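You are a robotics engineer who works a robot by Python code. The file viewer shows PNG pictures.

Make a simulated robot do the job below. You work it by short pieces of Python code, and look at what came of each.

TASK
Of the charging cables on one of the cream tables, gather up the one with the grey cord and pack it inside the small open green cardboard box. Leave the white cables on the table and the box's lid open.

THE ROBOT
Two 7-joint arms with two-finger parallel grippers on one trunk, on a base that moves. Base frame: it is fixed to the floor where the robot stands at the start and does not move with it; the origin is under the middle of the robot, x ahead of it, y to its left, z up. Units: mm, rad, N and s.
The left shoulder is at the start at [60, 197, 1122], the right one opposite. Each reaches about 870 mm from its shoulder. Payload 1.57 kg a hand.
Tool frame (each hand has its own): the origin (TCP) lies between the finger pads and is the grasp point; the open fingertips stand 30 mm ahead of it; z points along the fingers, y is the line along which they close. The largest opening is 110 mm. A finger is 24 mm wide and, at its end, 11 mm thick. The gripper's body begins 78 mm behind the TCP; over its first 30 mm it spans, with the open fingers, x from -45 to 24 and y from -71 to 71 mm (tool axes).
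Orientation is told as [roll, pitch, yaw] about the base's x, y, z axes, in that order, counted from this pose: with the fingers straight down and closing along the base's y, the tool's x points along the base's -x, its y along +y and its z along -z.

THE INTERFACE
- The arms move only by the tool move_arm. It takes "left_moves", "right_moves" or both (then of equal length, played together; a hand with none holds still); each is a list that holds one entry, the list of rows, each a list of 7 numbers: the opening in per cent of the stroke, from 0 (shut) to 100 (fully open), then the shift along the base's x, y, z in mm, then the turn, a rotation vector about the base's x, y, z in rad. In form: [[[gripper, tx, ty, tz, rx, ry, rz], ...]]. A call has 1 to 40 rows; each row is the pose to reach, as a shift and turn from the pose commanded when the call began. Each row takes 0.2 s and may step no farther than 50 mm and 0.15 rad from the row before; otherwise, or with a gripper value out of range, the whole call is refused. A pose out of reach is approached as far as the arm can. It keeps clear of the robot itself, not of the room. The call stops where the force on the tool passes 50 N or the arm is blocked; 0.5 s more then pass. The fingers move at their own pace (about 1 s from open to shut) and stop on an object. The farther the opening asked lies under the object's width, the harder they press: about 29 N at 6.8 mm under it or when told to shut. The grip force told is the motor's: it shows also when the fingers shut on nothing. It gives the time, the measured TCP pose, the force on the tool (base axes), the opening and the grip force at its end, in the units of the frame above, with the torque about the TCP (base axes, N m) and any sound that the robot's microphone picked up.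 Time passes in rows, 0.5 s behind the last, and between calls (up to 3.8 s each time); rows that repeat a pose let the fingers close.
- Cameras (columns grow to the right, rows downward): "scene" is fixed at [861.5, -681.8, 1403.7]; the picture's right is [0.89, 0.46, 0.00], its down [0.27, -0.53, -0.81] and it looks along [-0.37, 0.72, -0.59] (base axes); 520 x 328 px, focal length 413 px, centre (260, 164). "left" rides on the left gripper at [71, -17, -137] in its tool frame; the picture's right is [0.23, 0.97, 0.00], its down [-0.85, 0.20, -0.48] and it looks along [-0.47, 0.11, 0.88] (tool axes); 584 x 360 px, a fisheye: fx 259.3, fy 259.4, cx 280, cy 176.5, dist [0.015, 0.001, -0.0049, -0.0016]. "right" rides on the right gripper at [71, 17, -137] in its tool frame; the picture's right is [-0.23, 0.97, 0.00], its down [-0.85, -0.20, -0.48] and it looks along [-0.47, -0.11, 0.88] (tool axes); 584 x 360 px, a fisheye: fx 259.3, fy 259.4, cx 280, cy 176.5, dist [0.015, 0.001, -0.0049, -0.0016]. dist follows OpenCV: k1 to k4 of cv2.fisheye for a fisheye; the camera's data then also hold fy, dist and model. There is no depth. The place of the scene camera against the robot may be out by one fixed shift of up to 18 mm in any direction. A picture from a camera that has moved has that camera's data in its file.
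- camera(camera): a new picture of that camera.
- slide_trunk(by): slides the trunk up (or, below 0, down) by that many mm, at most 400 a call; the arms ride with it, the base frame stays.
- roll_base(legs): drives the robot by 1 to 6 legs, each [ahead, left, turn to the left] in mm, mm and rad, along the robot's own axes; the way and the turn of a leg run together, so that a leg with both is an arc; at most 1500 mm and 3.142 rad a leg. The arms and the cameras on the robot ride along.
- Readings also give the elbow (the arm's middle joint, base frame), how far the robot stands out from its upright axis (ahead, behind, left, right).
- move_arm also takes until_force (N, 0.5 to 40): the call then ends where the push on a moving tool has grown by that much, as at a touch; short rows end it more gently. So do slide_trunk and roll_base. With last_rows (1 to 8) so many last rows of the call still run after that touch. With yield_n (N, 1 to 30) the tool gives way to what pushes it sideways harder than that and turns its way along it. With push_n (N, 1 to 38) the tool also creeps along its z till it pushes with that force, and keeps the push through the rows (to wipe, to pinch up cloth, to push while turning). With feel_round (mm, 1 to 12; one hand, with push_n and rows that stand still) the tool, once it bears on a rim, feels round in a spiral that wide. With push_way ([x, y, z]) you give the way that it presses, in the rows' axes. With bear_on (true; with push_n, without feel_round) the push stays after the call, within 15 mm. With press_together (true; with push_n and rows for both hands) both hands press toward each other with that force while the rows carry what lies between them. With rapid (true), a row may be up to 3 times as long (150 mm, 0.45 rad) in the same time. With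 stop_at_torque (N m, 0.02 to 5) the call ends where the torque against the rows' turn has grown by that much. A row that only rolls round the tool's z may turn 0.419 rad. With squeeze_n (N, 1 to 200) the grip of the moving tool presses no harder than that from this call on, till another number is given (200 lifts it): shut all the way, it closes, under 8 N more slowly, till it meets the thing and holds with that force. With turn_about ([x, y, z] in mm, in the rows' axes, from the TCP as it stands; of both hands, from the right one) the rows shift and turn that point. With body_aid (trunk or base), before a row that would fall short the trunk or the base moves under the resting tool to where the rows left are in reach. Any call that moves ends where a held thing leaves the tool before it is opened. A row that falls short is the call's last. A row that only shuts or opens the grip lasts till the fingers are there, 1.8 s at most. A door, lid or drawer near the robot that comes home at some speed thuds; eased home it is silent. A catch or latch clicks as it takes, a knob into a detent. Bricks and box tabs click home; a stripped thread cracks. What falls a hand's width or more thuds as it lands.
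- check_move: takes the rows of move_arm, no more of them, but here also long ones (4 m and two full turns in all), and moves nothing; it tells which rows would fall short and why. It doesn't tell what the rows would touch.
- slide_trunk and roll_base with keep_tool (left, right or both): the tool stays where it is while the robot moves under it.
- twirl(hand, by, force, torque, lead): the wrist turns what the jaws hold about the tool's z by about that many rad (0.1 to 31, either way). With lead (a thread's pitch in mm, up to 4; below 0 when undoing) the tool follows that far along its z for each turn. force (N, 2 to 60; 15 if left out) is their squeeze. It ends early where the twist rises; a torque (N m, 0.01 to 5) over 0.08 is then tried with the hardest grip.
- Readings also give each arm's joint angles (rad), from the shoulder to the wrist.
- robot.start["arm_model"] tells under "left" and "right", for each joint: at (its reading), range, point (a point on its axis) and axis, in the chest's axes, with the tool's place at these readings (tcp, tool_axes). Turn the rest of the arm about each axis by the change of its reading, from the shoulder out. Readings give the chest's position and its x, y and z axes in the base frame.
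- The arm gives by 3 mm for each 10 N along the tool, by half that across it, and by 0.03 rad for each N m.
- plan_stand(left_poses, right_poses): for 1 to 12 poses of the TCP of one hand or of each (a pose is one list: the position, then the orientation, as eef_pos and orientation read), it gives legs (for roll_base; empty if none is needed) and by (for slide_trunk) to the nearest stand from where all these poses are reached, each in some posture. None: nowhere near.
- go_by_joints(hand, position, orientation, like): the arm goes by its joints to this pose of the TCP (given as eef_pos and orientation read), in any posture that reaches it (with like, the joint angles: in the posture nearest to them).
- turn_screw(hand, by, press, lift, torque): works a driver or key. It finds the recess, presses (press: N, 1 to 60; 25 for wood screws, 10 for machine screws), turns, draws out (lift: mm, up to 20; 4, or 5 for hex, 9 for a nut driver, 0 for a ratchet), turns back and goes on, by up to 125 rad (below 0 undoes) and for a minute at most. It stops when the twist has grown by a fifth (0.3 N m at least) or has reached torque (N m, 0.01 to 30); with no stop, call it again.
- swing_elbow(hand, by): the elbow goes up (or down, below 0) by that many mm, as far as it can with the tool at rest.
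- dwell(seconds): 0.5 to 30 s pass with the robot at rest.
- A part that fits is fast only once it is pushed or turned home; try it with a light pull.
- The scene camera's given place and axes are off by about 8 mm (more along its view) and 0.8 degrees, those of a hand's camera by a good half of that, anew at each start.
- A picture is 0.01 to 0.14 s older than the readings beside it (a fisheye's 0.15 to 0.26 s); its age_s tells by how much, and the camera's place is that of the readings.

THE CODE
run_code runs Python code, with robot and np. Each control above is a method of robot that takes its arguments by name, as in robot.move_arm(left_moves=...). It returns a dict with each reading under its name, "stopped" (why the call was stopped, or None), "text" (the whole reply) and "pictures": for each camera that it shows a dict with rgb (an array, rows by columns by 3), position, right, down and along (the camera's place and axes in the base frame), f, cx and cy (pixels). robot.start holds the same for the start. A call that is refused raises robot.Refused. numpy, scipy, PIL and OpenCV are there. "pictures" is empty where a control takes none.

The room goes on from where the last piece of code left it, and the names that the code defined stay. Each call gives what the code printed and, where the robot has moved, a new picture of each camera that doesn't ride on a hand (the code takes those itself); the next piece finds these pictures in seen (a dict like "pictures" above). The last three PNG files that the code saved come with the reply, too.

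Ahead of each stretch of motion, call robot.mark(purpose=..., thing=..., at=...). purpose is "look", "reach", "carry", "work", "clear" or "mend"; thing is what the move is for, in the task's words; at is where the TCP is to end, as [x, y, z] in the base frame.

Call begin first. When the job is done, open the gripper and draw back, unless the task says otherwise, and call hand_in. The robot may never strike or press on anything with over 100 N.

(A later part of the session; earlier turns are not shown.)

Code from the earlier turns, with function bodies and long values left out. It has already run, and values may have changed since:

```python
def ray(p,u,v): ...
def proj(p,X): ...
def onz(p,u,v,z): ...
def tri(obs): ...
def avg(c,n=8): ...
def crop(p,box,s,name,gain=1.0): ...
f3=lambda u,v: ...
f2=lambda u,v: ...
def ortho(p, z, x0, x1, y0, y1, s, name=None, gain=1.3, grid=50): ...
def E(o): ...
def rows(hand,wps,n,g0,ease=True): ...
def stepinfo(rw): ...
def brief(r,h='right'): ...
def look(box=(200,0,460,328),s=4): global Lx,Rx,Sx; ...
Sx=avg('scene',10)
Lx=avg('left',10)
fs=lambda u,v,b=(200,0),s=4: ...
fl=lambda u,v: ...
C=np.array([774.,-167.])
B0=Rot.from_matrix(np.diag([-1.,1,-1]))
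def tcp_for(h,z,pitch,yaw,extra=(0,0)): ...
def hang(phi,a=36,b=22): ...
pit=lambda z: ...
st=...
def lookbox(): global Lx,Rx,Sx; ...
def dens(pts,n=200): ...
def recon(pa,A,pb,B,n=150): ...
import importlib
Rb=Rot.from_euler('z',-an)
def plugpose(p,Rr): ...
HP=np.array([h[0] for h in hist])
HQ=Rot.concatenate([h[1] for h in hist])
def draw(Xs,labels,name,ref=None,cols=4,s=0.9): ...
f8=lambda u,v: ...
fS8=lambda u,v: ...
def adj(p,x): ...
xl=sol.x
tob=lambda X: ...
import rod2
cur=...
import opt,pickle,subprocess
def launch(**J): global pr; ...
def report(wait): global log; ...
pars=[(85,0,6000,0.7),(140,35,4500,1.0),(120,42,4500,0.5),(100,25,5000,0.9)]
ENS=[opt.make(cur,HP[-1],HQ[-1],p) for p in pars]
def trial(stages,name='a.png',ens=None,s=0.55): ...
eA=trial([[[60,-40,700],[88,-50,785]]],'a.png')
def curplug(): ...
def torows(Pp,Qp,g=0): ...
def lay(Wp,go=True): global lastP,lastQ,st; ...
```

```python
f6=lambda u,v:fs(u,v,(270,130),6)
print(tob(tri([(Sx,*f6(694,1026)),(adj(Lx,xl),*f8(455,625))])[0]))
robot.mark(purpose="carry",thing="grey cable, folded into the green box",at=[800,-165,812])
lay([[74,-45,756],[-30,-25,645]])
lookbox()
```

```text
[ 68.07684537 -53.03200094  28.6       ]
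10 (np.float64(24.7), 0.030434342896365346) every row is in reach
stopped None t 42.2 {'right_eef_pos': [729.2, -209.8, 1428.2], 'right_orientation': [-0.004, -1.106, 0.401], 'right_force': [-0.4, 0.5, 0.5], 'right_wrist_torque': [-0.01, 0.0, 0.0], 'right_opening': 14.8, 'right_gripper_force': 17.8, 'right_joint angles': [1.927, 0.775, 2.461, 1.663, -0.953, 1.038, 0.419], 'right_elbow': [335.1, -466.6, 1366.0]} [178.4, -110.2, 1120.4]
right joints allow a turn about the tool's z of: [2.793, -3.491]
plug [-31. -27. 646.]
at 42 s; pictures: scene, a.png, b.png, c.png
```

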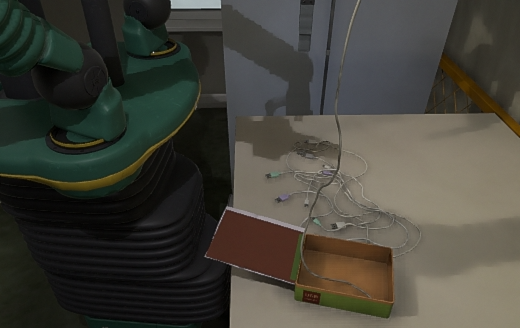

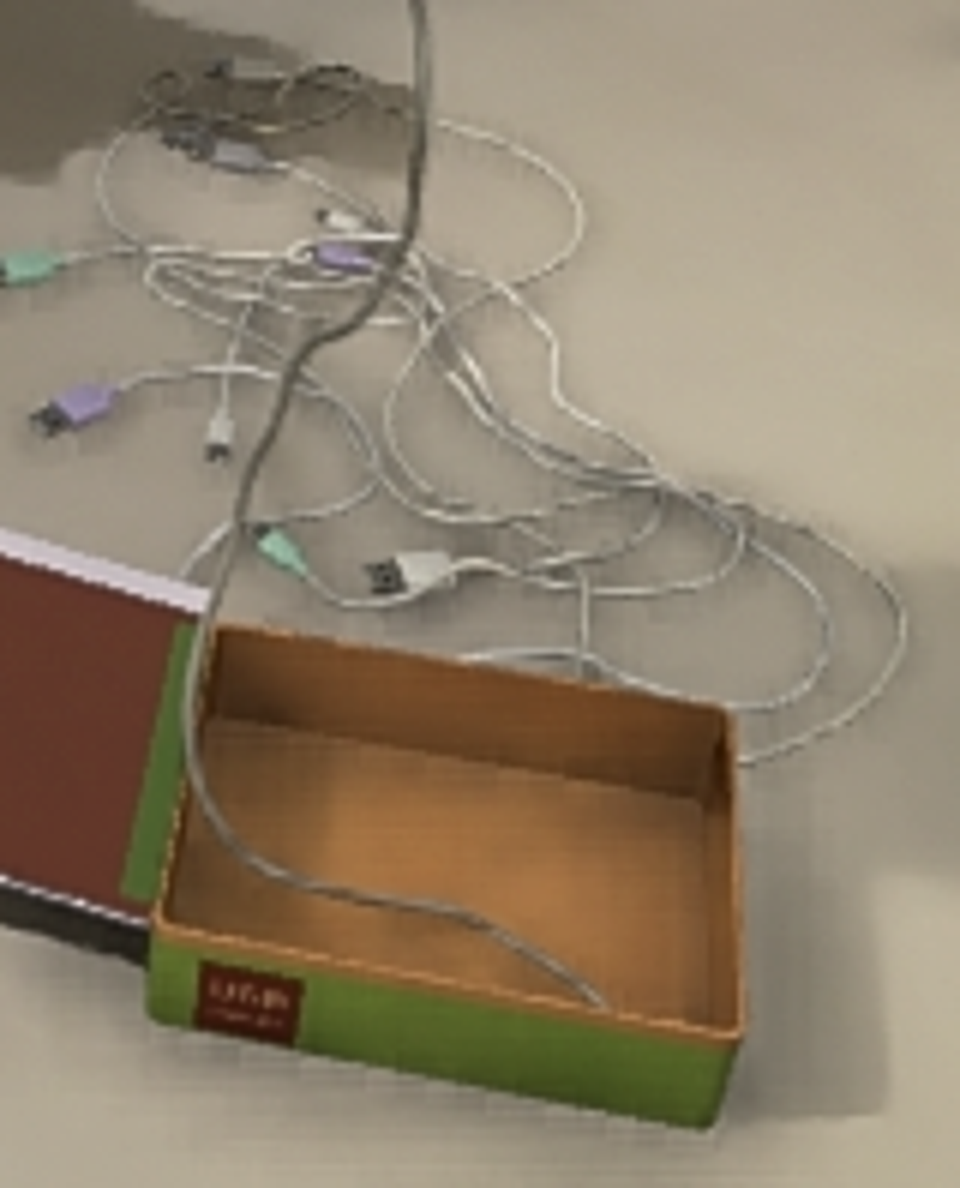

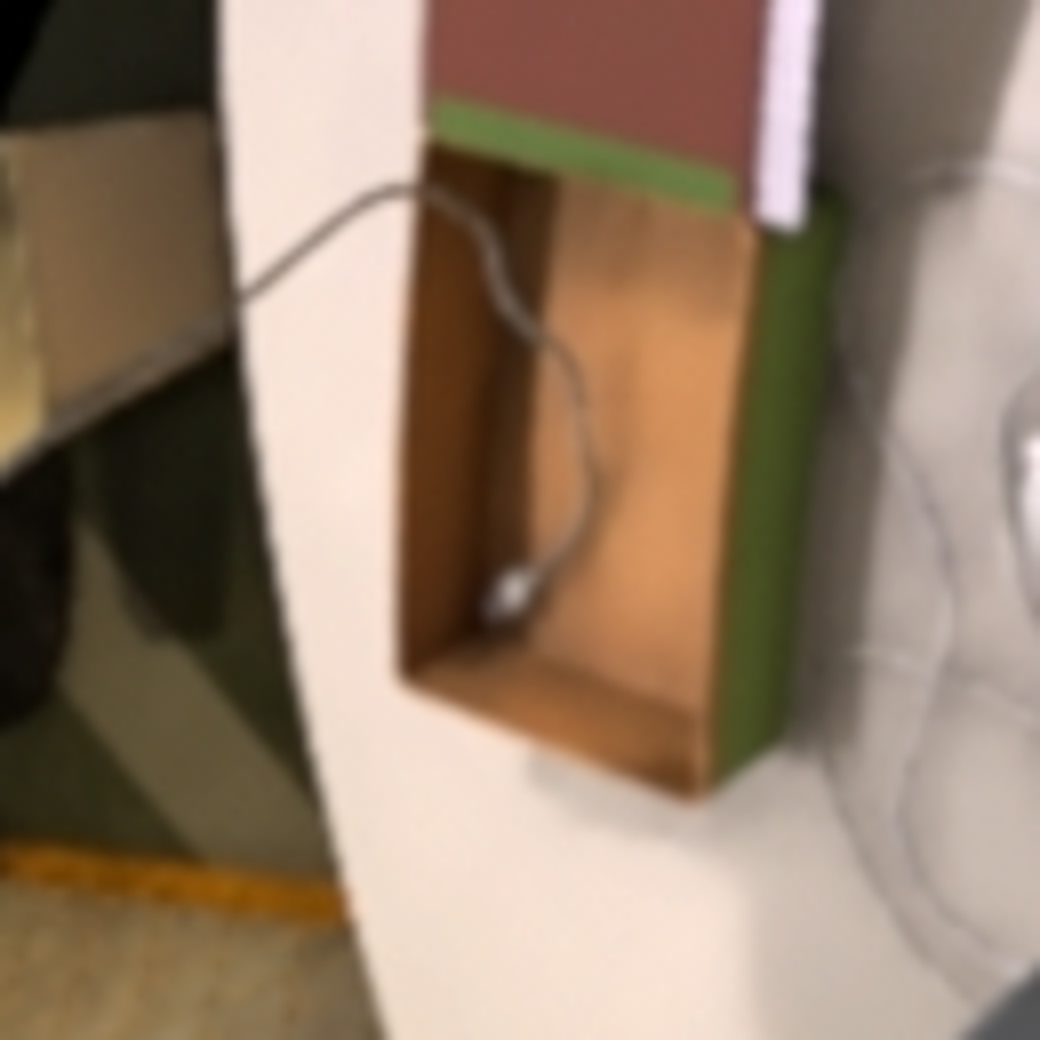

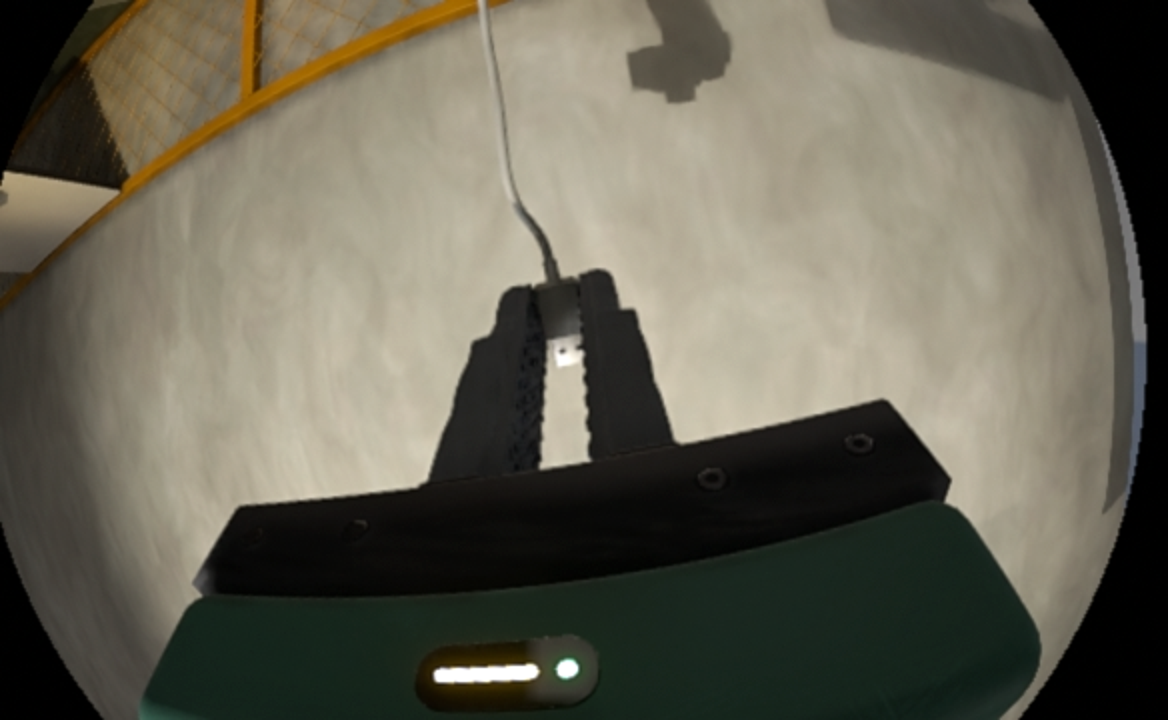

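```python
La=adj(Lx,xl)
A=[f6(*p) for p in [(605,1005),(540,958),(460,912),(390,900),(300,883),(235,848),(197,790),(190,710),(210,615),(243,490),(280,405),(305,350),(355,322),(400,260),(418,160),(421,60)]]
Bp=[f8(*p) for p in [(558,552),(588,510),(592,460),(578,380),(545,340),(510,300),(480,230),(440,198),(395,188),(345,212),(290,260),(230,312),(150,360),(70,410),(0,480)]]
X=tob(recon(Sx,A,La,Bp));print(X[::8].round(0))
print(tob(onz(La,*f8(492,612),776)),tob(onz(La,*f8(525,580),779)))
crop(Sx,(260,0,440,328),4,'a.png',1.3);crop(Lx,(0,50,130,180),8,'b.png',1.3)
e1=trial([[[74,-45,756],[-31,-27,646]]],'c.png',eA,s=0.9)
for r_,s_ in e1: print(r_.pts()[::3].round().tolist())
```

```text
[[ 46. -32.   6.]
 [ 31. -21.   7.]
 [ 13. -15.  12.]
 [ -5. -15.  15.]
 [-18. -20.  19.]
 [-29. -27.  27.]
 [-41. -34.  36.]
 [-56. -36.  43.]
 [-68. -38.  56.]
 [-78. -36.  79.]
 [-81. -29.  99.]
 [-79. -23. 120.]
 [-77. -15. 140.]
 [-75.  -7. 158.]
 [-72.  -8. 171.]
 [-69.  -9. 183.]
 [-67. -11. 195.]
 [-64. -12. 207.]
 [-61. -12. 219.]
 [-54. -13. 228.]
 [-50.  -5. 236.]
 [-51.   8. 245.]
 [-54.  22. 256.]
 [-59.  37. 266.]]
[ 72.12542458 -59.83605401   5.        ] [ 55.71029485 -43.25547542   8.        ]
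[[-31.0, -27.0, 646.0], [-38.0, -35.0, 588.0], [-37.0, -30.0, 521.0], [-47.0, -27.0, 454.0], [-55.0, -18.0, 387.0], [-39.0, -17.0, 323.0], [-44.0, -10.0, 257.0], [-70.0, 2.0, 196.0], [-84.0, -8.0, 131.0], [-84.0, -26.0, 67.0], [-38.0, -25.0, 24.0], [25.0, -23.0, 7.0]]
[[-31.0, -27.0, 646.0], [-39.0, -30.0, 588.0], [-40.0, -27.0, 520.0], [-47.0, -24.0, 453.0], [-50.0, -16.0, 386.0], [-43.0, -15.0, 319.0], [-47.0, -9.0, 252.0], [-56.0, 4.0, 187.0], [-64.0, 8.0, 120.0], [-71.0, 3.0, 54.0], [-17.0, -7.0, 26.0], [49.0, -6.0, 25.0]]
[[-31.0, -27.0, 646.0], [-39.0, -31.0, 588.0], [-35.0, -27.0, 520.0], [-37.0, -17.0, 454.0], [-29.0, -2.0, 388.0], [-4.0, -0.0, 326.0], [11.0, 18.0, 264.0], [21.0, 51.0, 206.0], [19.0, 74.0, 143.0], [10.0, 78.0, 77.0], [32.0, 41.0, 29.0], [57.0, -16.0, 8.0]]
[[-31.0, -27.0, 646.0], [-40.0, -34.0, 588.0], [-40.0, -31.0, 521.0], [-50.0, -27.0, 454.0], [-58.0, -18.0, 387.0], [-44.0, -16.0, 322.0], [-49.0, -9.0, 256.0], [-68.0, 3.0, 193.0], [-79.0, -1.0, 126.0], [-73.0, -16.0, 62.0], [-26.0, -18.0, 20.0], [38.0, -10.0, 8.0]]
at 42 s; pictures: a.png, b.png, c.png
```

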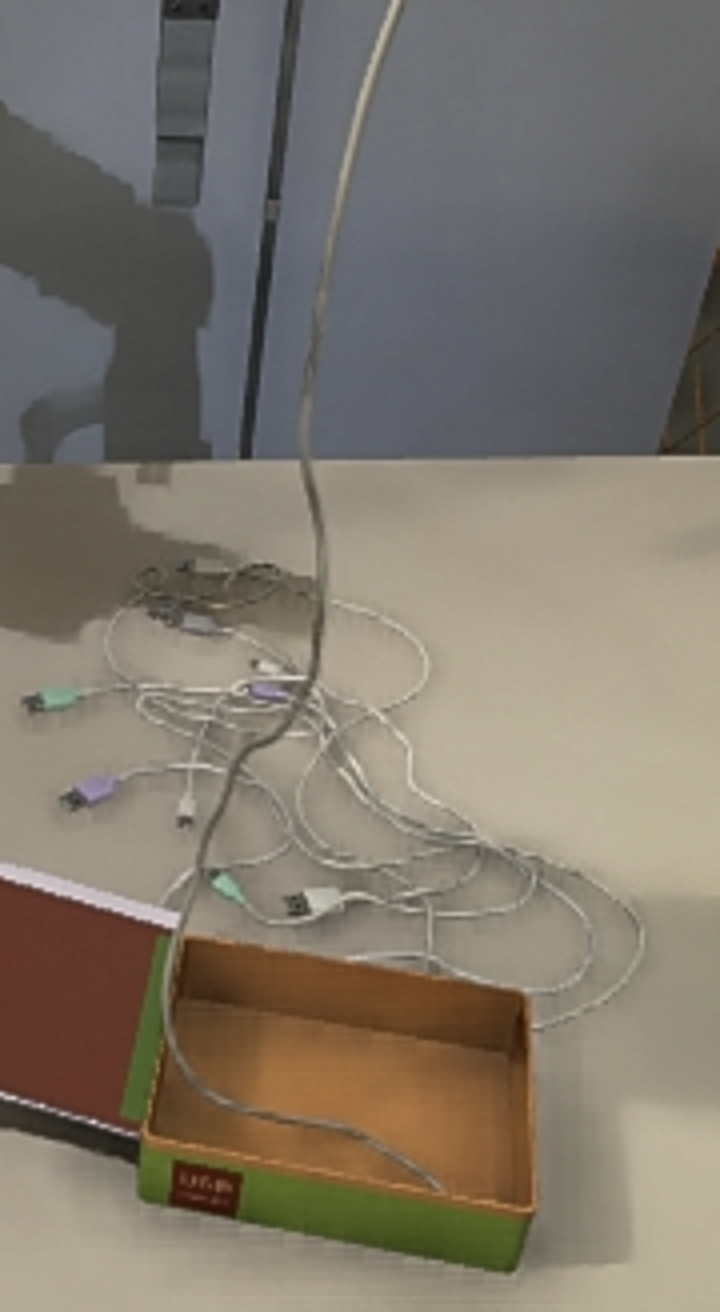

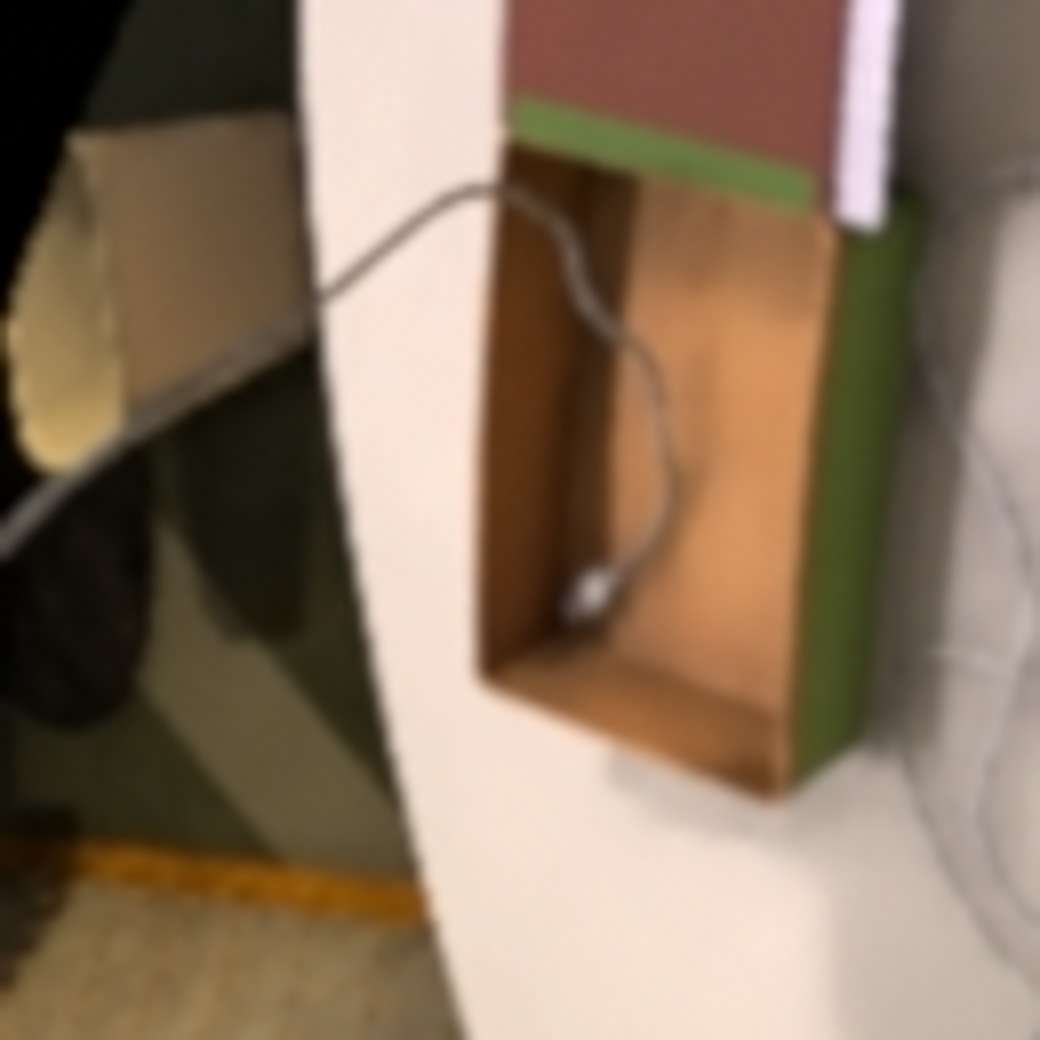

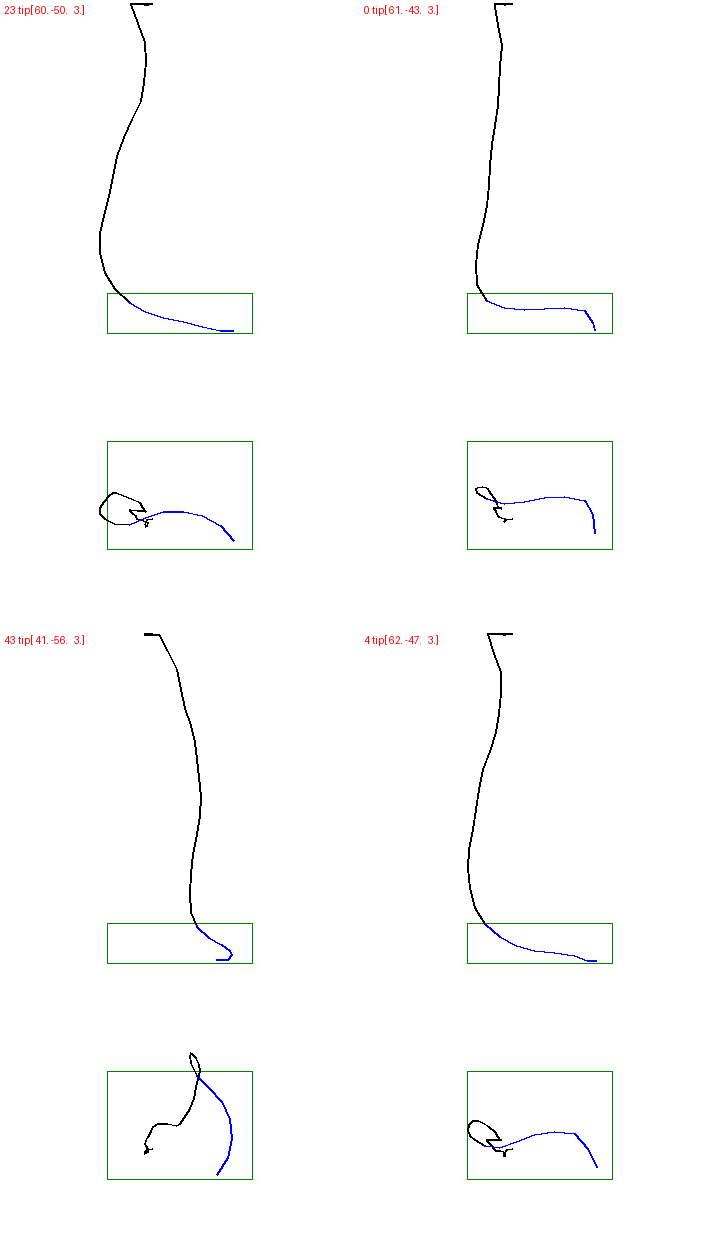

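```python
def onv(p,uv,v):
    o,d=ray(p,*uv);o=tob(o);d=Rb.apply(d);return o+d*(v-o[1])/d[1]
up=[onv(Sx,fs(u,v,(260,0),4),vv) for u,v,vv in [(396,0,-30),(355,130,-25),(326,270,-20),(306,430,-15),(321,560,-12),(310,680,-12)]]
print(np.round(up))
cur2=np.array([(-38,-36,590)]+[tuple(u) for u in up]+[(-66,-11,198),(-74,-10,160),(-79,-23,120),(-78,-36,79),(-60,-37,47),(-29,-27,27),(-5,-15,15),(31,-21,7),(52,-39,6),(68,-55,4)])
p2,Q2=curplug()
pars=[(85,0,6000,0.7),(78,0,8000,1.0),(92,30,5000,0.6),(105,25,5000,0.9)]
ENS=[opt.make(cur2,p2,Q2,p) for p in pars];print(ENS[0][0].L)
draw([e[0].pts() for e in ENS],['']*4,'c.png',cur2)
e1=trial([[[20,-30,570],[80,-45,480]],[[10,-25,410],[-70,20,345]]],'a.png',ENS,s=0.6)
launch(cur=cur2,p=p2,Q=Q2,pars=pars,mu=[[25,-25,570],[80,-40,485],[10,-20,415],[-65,15,350]],sg=[[25,25,10],[25,30,10],[30,30,0],[25,30,0]],iters=5,pop=24,el=7)
report(270)
```

```text
[[-41. -30. 509.]
 [-48. -25. 471.]
 [-51. -20. 425.]
 [-52. -15. 365.]
 [-41. -12. 313.]
 [-39. -12. 260.]]
762.0673014328555

32 22 [18. 32. 18. 19.] [[56.0, -53.0, 580.0], [84.0, -64.0, 482.0], [-18.0, 0.0, 415.0], [-79.0, -18.0, 350.0]]
27 22 [18. 32. 18. 19.] [[56.0, -53.0, 580.0], [84.0, -64.0, 482.0], [-18.0, 0.0, 415.0], [-79.0, -18.0, 350.0]]
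22 20 [17. 30. 17. 17.] [[59.0, -52.0, 580.0], [93.0, -57.0, 487.0], [-5.0, -64.0, 415.0], [-66.0, -41.0, 350.0]]
21 19 [17. 24. 17. 18.] [[60.0, -7.0, 582.0], [95.0, -45.0, 485.0], [-11.0, -33.0, 415.0], [-57.0, -8.0, 350.0]]
21 19 [18. 22. 18. 18.] [[58.0, -6.0, 582.0], [93.0, -57.0, 483.0], [-16.0, -61.0, 415.0], [-57.0, -14.0, 350.0]]
[[59.0, -18.0, 581.0], [96.0, -54.0, 484.0], [-12.0, -57.0, 415.0], [-53.0, -21.0, 350.0]] [[4.0, 14.0, 2.0], [3.0, 9.0, 2.0], [5.0, 12.0, 0.0], [17.0, 12.0, 0.0]]
at 42 s; pictures: c.png, a.png, b.png
```

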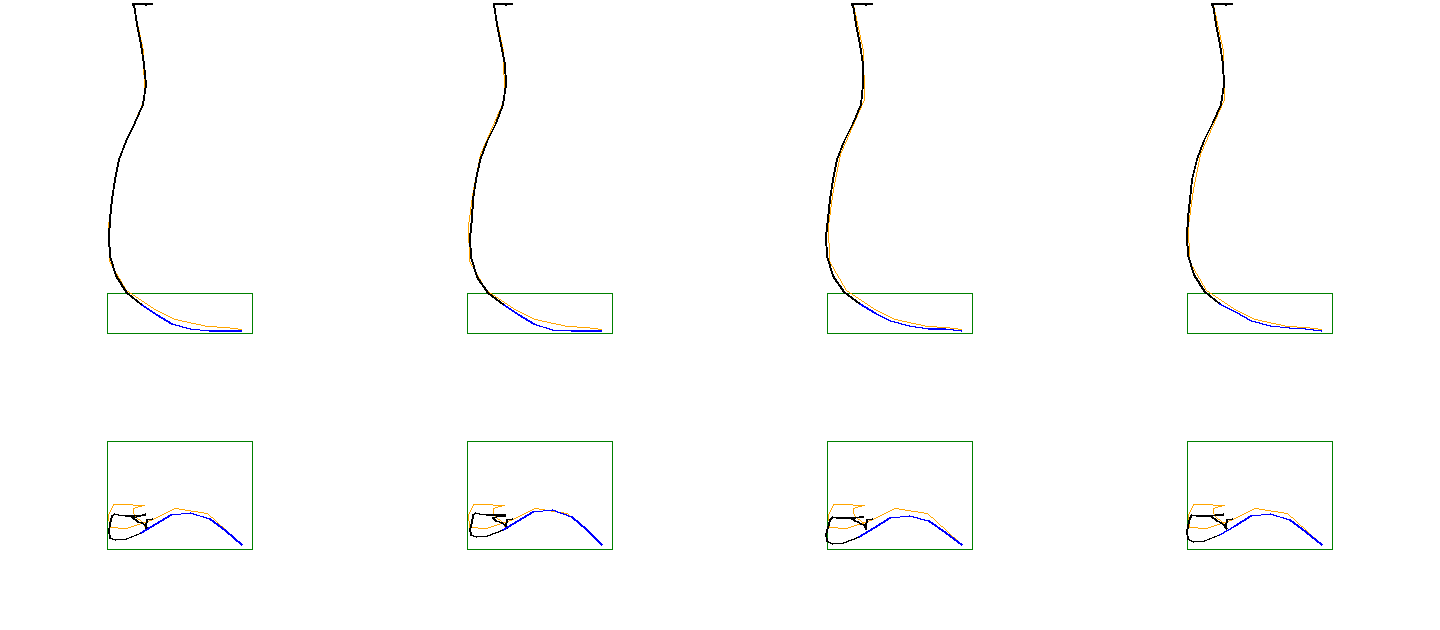

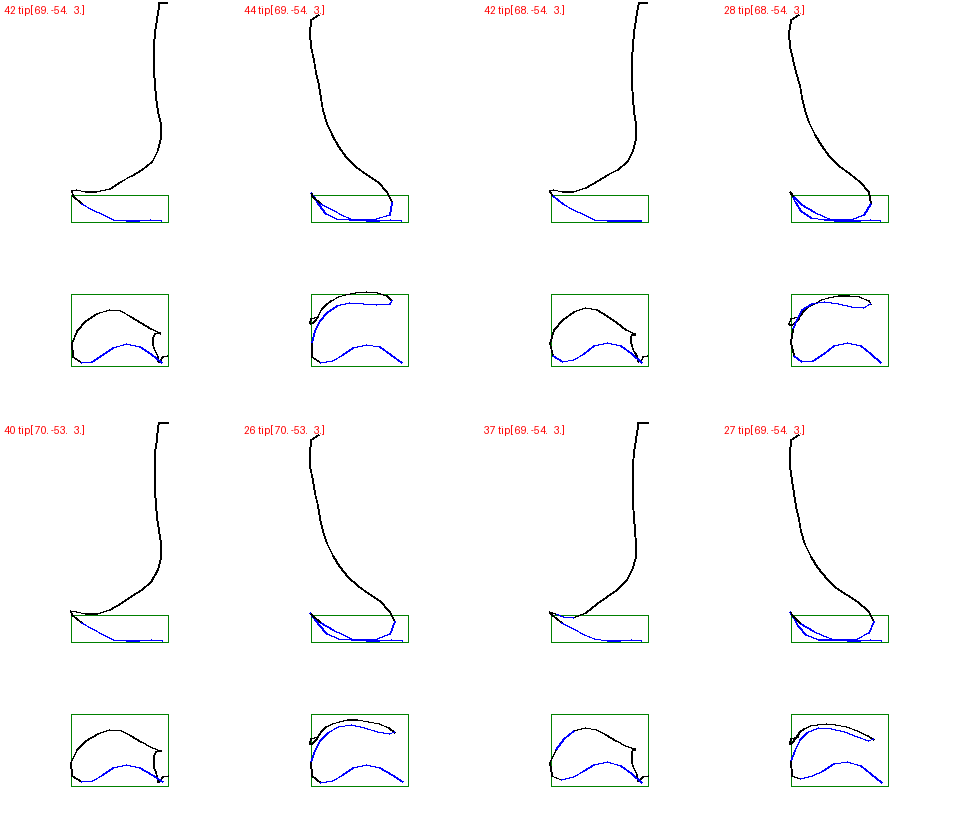

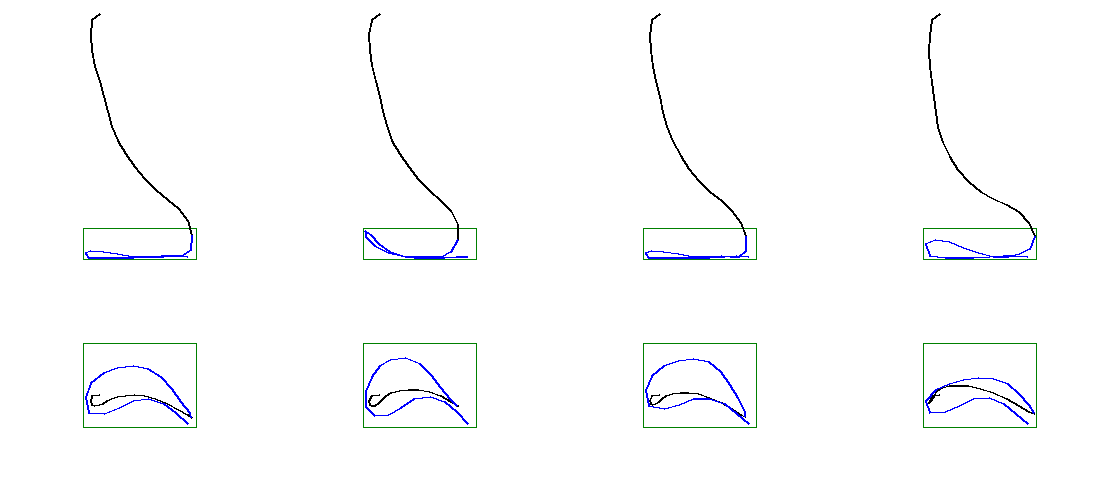

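```python
lay([[66,-20,584],[96,-50,484]])
lookbox()
```

```text
12 (np.float64(24.3), 0.03364249553872882) every row is in reach
stopped None t 46.0 {'right_eef_pos': [860.3, -196.9, 1271.6], 'right_orientation': [0.011, -0.861, 0.397], 'right_force': [0.4, -0.9, -0.2], 'right_wrist_torque': [-0.01, 0.01, -0.01], 'right_opening': 14.8, 'right_gripper_force': 18.1, 'right_joint angles': [1.464, 0.747, 1.798, 1.557, -0.97, 0.901, 0.314], 'right_elbow': [435.4, -433.9, 1354.7]} [179.9, -110.0, 1120.7]
right joints allow a turn about the tool's z of: [3.491, -3.491]
plug [ 96. -46. 484.]
at 47 s; pictures: scene, a.png, b.png, c.png
```

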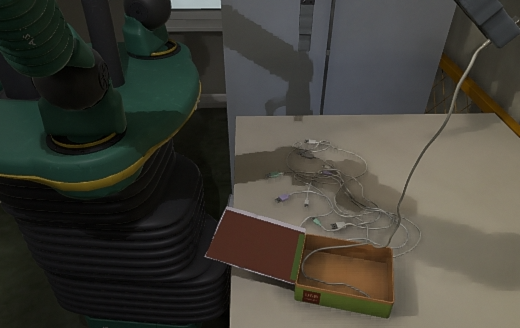

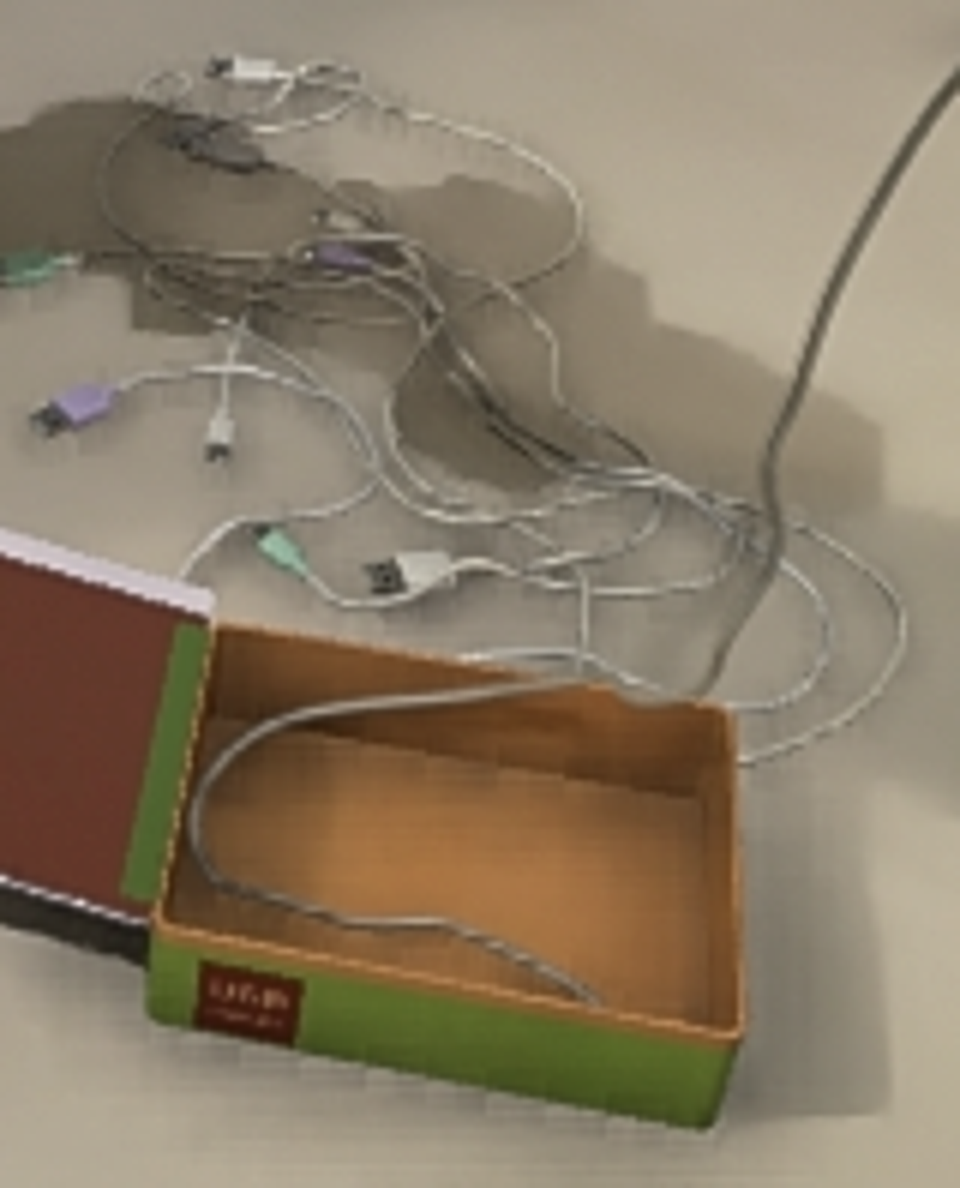

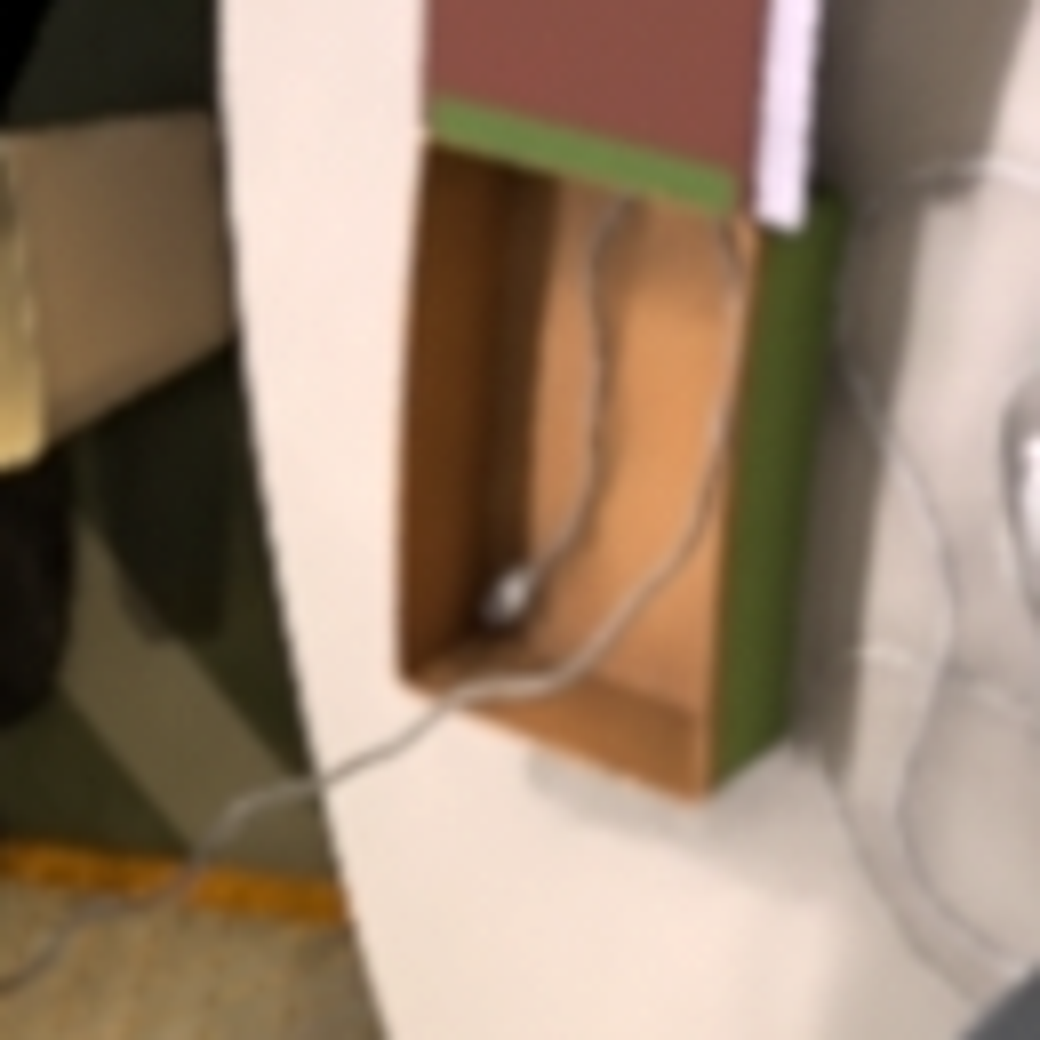

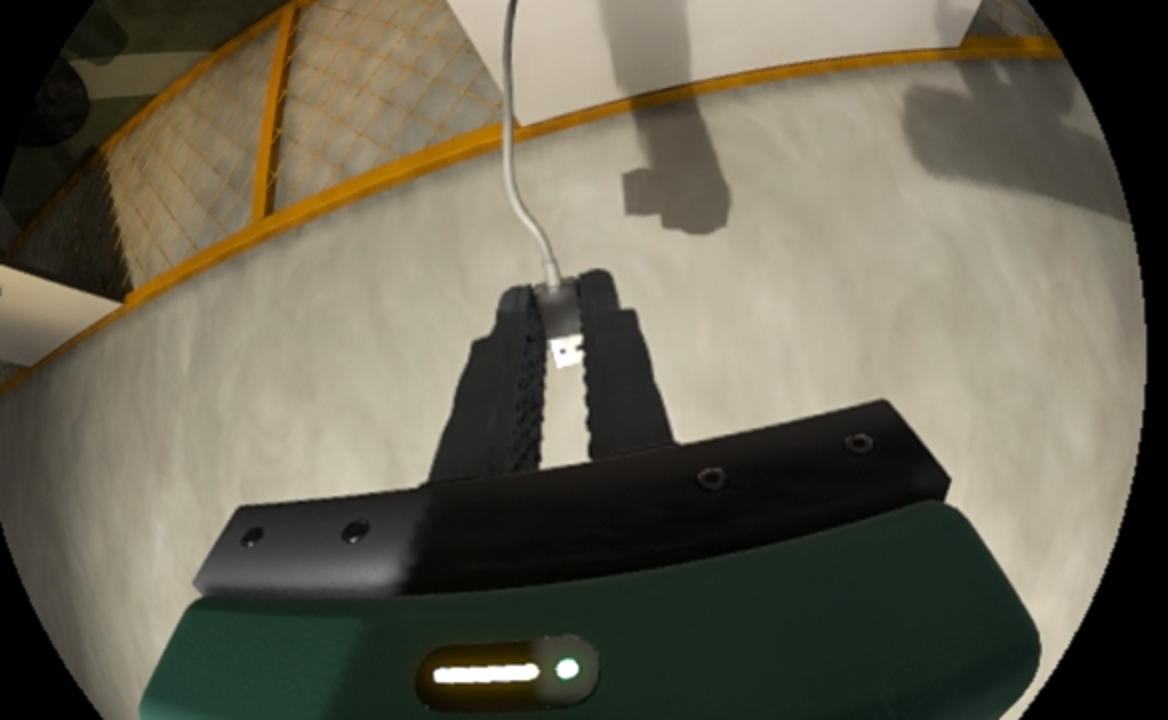

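```python
La=adj(Lx,xl)
A=[f6(*p) for p in [(600,1003),(520,958),(440,922),(360,922),(290,902),(225,885),(200,858)]]
Bp=[f8(*p) for p in [(556,552),(588,505),(598,440),(597,350),(594,270),(606,225),(630,200)]]
X1=tob(recon(Sx,A,La,Bp,60));print(X1[::7].round(0).tolist())
A=[f6(*p) for p in [(225,762),(270,728),(340,708),(430,697),(510,688),(580,678),(615,690),(660,702),(703,690),(730,635),(768,570),(772,520),(770,470),(800,380),(835,280),(890,175),(955,80)]]
Bp=[f8(*p) for p in [(720,220),(738,280),(728,370),(715,460),(690,540),(640,600),(590,655),(545,685),(480,690),(440,715),(380,757),(310,785),(250,803),(215,850),(170,895),(100,915),(50,955),(0,988)]]
X2=tob(recon(Sx,A,La,Bp));print(X2[::8].round(0).tolist())
crop(Sx,(280,0,520,328),4,'a.png',1.3)
e1=trial([[[66,-20,584],[96,-46,484]]],'c.png',ENS,s=0.9)
for r_,s_ in e1: print(r_.pts()[::2].round().astype(int).tolist())
```

```text
[[45.0, -32.0, 6.0], [33.0, -25.0, 4.0], [18.0, -19.0, 6.0], [4.0, -16.0, 9.0], [-9.0, -18.0, 9.0], [-22.0, -21.0, 8.0], [-35.0, -22.0, 10.0], [-49.0, -21.0, 12.0], [-60.0, -19.0, 10.0], [-70.0, -13.0, 10.0]]
[[-71.0, 26.0, 18.0], [-59.0, 39.0, 23.0], [-43.0, 44.0, 28.0], [-29.0, 46.0, 33.0], [-12.0, 48.0, 38.0], [2.0, 48.0, 43.0], [15.0, 45.0, 54.0], [26.0, 39.0, 65.0], [38.0, 30.0, 74.0], [41.0, 18.0, 85.0], [46.0, 6.0, 96.0], [55.0, -3.0, 108.0], [59.0, -10.0, 123.0], [58.0, -18.0, 140.0], [60.0, -21.0, 157.0], [64.0, -17.0, 174.0], [61.0, -16.0, 195.0], [58.0, -19.0, 213.0], [59.0, -17.0, 231.0], [59.0, -16.0, 245.0], [58.0, -7.0, 253.0], [57.0, 2.0, 261.0], [58.0, 9.0, 268.0], [59.0, 15.0, 276.0]]
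[[96, -46, 484], [83, -53, 451], [80, -55, 407], [78, -47, 362], [71, -35, 320], [69, -25, 276], [68, -16, 232], [72, -14, 187], [75, -18, 143], [61, -12, 101], [34, 11, 74], [3, 26, 46], [-37, 19, 30], [-72, -7, 22], [-71, -45, 3], [-29, -34, 2], [12, -19, 3], [51, -40, 5]]
[[96, -46, 484], [83, -53, 451], [81, -55, 407], [79, -48, 362], [73, -37, 319], [70, -27, 276], [69, -19, 231], [74, -17, 187], [78, -19, 142], [61, -12, 102], [29, 11, 82], [-8, 27, 63], [-49, 14, 55], [-78, -18, 47], [-65, -44, 17], [-26, -31, 4], [14, -16, 2], [52, -39, 3]]
[[96, -46, 484], [82, -53, 451], [79, -54, 407], [77, -46, 363], [71, -33, 320], [69, -21, 277], [68, -12, 233], [72, -9, 188], [73, -11, 144], [59, -4, 102], [34, 19, 73], [5, 35, 44], [-35, 28, 26], [-71, 4, 17], [-72, -36, 3], [-29, -31, 3], [13, -19, 3], [52, -40, 5]]
[[96, -46, 484], [83, -53, 451], [82, -53, 406], [82, -45, 362], [78, -33, 319], [79, -22, 276], [81, -14, 232], [88, -11, 187], [93, -14, 143], [79, -11, 101], [49, 6, 73], [13, 18, 50], [-30, 8, 41], [-69, -13, 37], [-70, -42, 9], [-28, -30, 2], [14, -18, 3], [51, -41, 5]]
at 47 s; pictures: a.png, c.png
```

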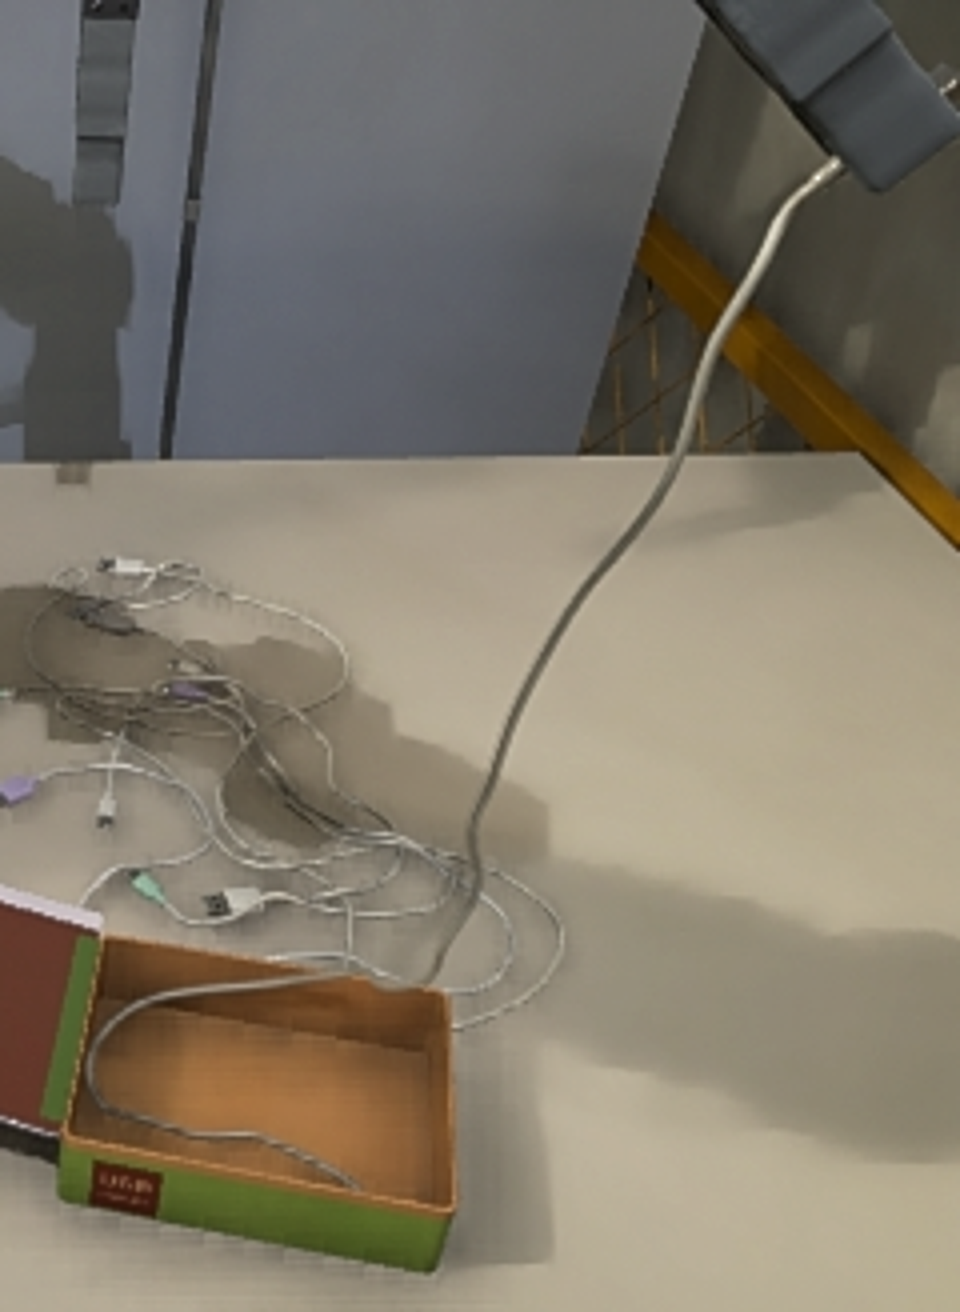

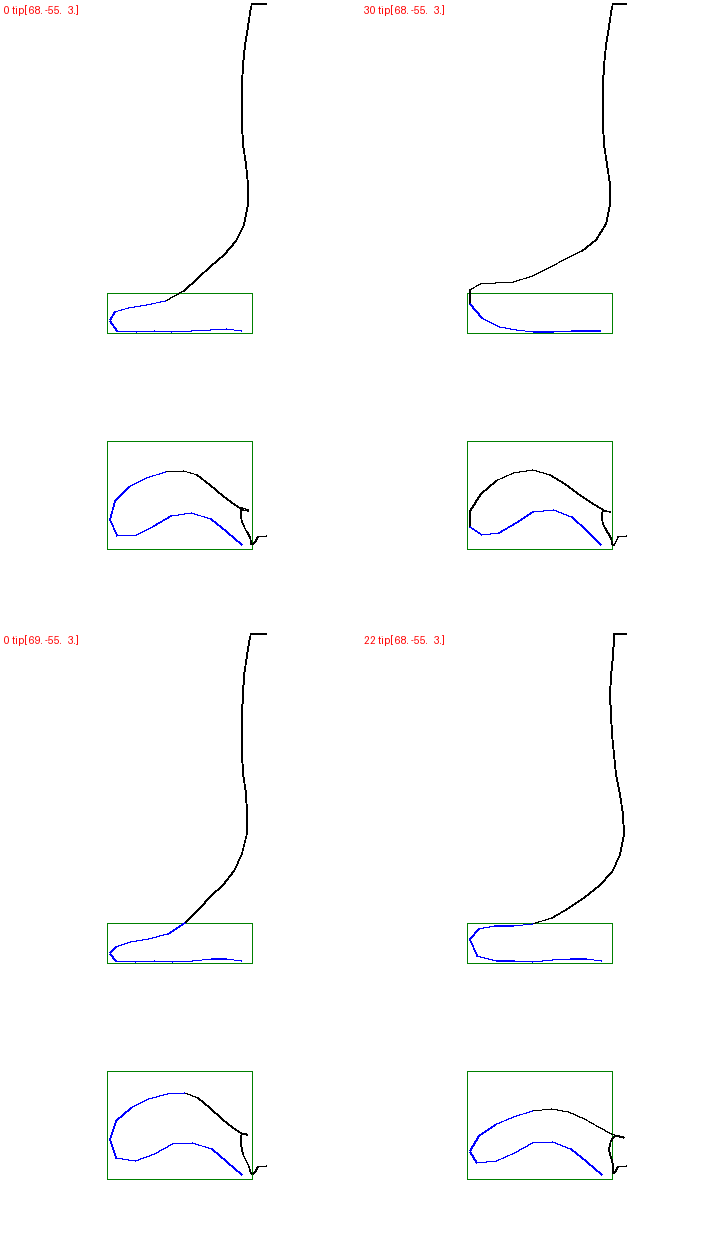

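```python
s=open('rod2.py').read()
s=s.replace('<body name="m" mocap="true"/>','<body name="m" mocap="true"/>').replace('<geom type="box" size="0.015 0.008 0.004"/>','<geom type="box" size="0.017 0.008 0.004" pos="-0.004 0 0"/><geom name="f1" type="box" size="0.012 0.0055 0.04" pos="0 0.0135 -0.036"/><geom name="f2" type="box" size="0.012 0.0055 0.04" pos="0 -0.0135 -0.036"/>')
s+='''
  def release(S):
    m,d=S.m,S.d;ids=[m.geom('f1').id,m.geom('f2').id]
    d.eq_active[0]=0;m.geom_contype[ids]=0;m.geom_conaffinity[ids]=0
    for i in range(40): mujoco.mj_step(m,d,10);S.plast()
    X=S.pts().copy();d.eq_active[0]=1;m.geom_contype[ids]=1;m.geom_conaffinity[ids]=1;return X
'''
open('rod2.py','w').write(s)
s=open('opt.py').read()
s=s.replace('[850,1000,1645],[-0.15,-0.45,-1.42]','[850,1100,1645],[0,-0.6,-1.42]')
s=s.replace('''    i,W=a;r,s=ENS[i];r.load(s);P,L=path(s[3][0]*1000,W);P=np.vstack([P,P[-1],P[-1]])
    X=r.run(P,ori(P[:,2]),0.2)[-1];return cost(X)+0.04*L,X''','''    i,W=a;r,s=ENS[i];r.load(s);P,L=path(np.r_[s[3][0]*1000,J['yaw']*60],W);P=np.vstack([P,P[-1]])
    r.run(P[:,:3],ori(P[:,2],P[:,3]/60),0.2);X=r.release()
    y=P[:,3]/60-an;eu=abs(np.cos(y))*22+abs(np.sin(y))*29;ev=abs(np.sin(y))*22+abs(np.cos(y))*29
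    pen=(np.maximum(abs(P[:,0])+eu-75,0)+np.maximum(abs(P[:,1])+ev-55,0))[P[:,2]<55].max()
    return cost(X)+0.04*L+3*pen,X''').replace('[-160,-200,12],[110,160,800]','[-160,-200,8,-140],[120,160,800,100]').replace('free=np.arange(len(X))*l>X[0,2]+60','free=np.arange(len(X))*l>(X[0,2]+60 if X[0,2]>60 else -1)')
open('opt.py','w').write(s)
importlib.reload(rod2);importlib.reload(opt)
up=[onv(Sx,fs(u,v,(280,0),4),vv) for u,v,vv in [(785,215,-56),(720,335,-54),(680,455,-48),(630,535,-42),(560,630,-32),(510,730,-22)]]
print(np.round(up))
cur3=np.array([tuple(u) for u in up]+[(60,-17,205),(63,-18,170),(58,-17,135),(50,2,100),(38,30,74),(8,47,48),(-29,46,33),(-59,39,23),(-76,12,14),(-66,-16,10),(-35,-22,8),(4,-16,6),(33,-25,4),(52,-39,5),(68,-55,4)])
p3,Q3=curplug()
pars=[(85,0,6000,0.7),(80,20,5000,0.5),(92,30,5000,0.6),(88,45,4000,0.8)]
ENS=[opt.make(cur3,p3,Q3,p) for p in pars];print(ENS[0][0].L)
draw([e[0].pts() for e in ENS],['']*4,'c.png',cur3,s=0.7)
launch(cur=cur3,p=p3,Q=Q3,yaw=0.4,pars=pars,mu=[[0,-55,415,24],[-55,-10,340,24],[10,20,250,15],[75,10,160,-10],[50,-5,70,-45],[38,0,10,-60]],sg=[[25,25,0,0],[25,25,15,0],[25,25,0,15],[25,25,0,25],[20,20,0,25],[8,8,0,25]],iters=7,pop=28,el=7)
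report(280)
```

```text
Traceback (most recent call last):
  File "code36", line 21, in <module>
    importlib.reload(rod2);importlib.reload(opt)
    ~~~~~~~~~~~~~~~~^^^^^^
ImportError: module rod2 not in sys.modules
at 47 s; pictures: none, as the robot has not moved
```

```python
report(290)
```

```text
32 22 [18. 32. 18. 19.] [[56.0, -53.0, 580.0], [84.0, -64.0, 482.0], [-18.0, 0.0, 415.0], [-79.0, -18.0, 350.0]]
27 22 [18. 32. 18. 19.] [[56.0, -53.0, 580.0], [84.0, -64.0, 482.0], [-18.0, 0.0, 415.0], [-79.0, -18.0, 350.0]]
22 20 [17. 30. 17. 17.] [[59.0, -52.0, 580.0], [93.0, -57.0, 487.0], [-5.0, -64.0, 415.0], [-66.0, -41.0, 350.0]]
21 19 [17. 24. 17. 18.] [[60.0, -7.0, 582.0], [95.0, -45.0, 485.0], [-11.0, -33.0, 415.0], [-57.0, -8.0, 350.0]]
21 19 [18. 22. 18. 18.] [[58.0, -6.0, 582.0], [93.0, -57.0, 483.0], [-16.0, -61.0, 415.0], [-57.0, -14.0, 350.0]]
[[59.0, -18.0, 581.0], [96.0, -54.0, 484.0], [-12.0, -57.0, 415.0], [-53.0, -21.0, 350.0]] [[4.0, 14.0, 2.0], [3.0, 9.0, 2.0], [5.0, 12.0, 0.0], [17.0, 12.0, 0.0]]
at 47 s; pictures: b.png
```

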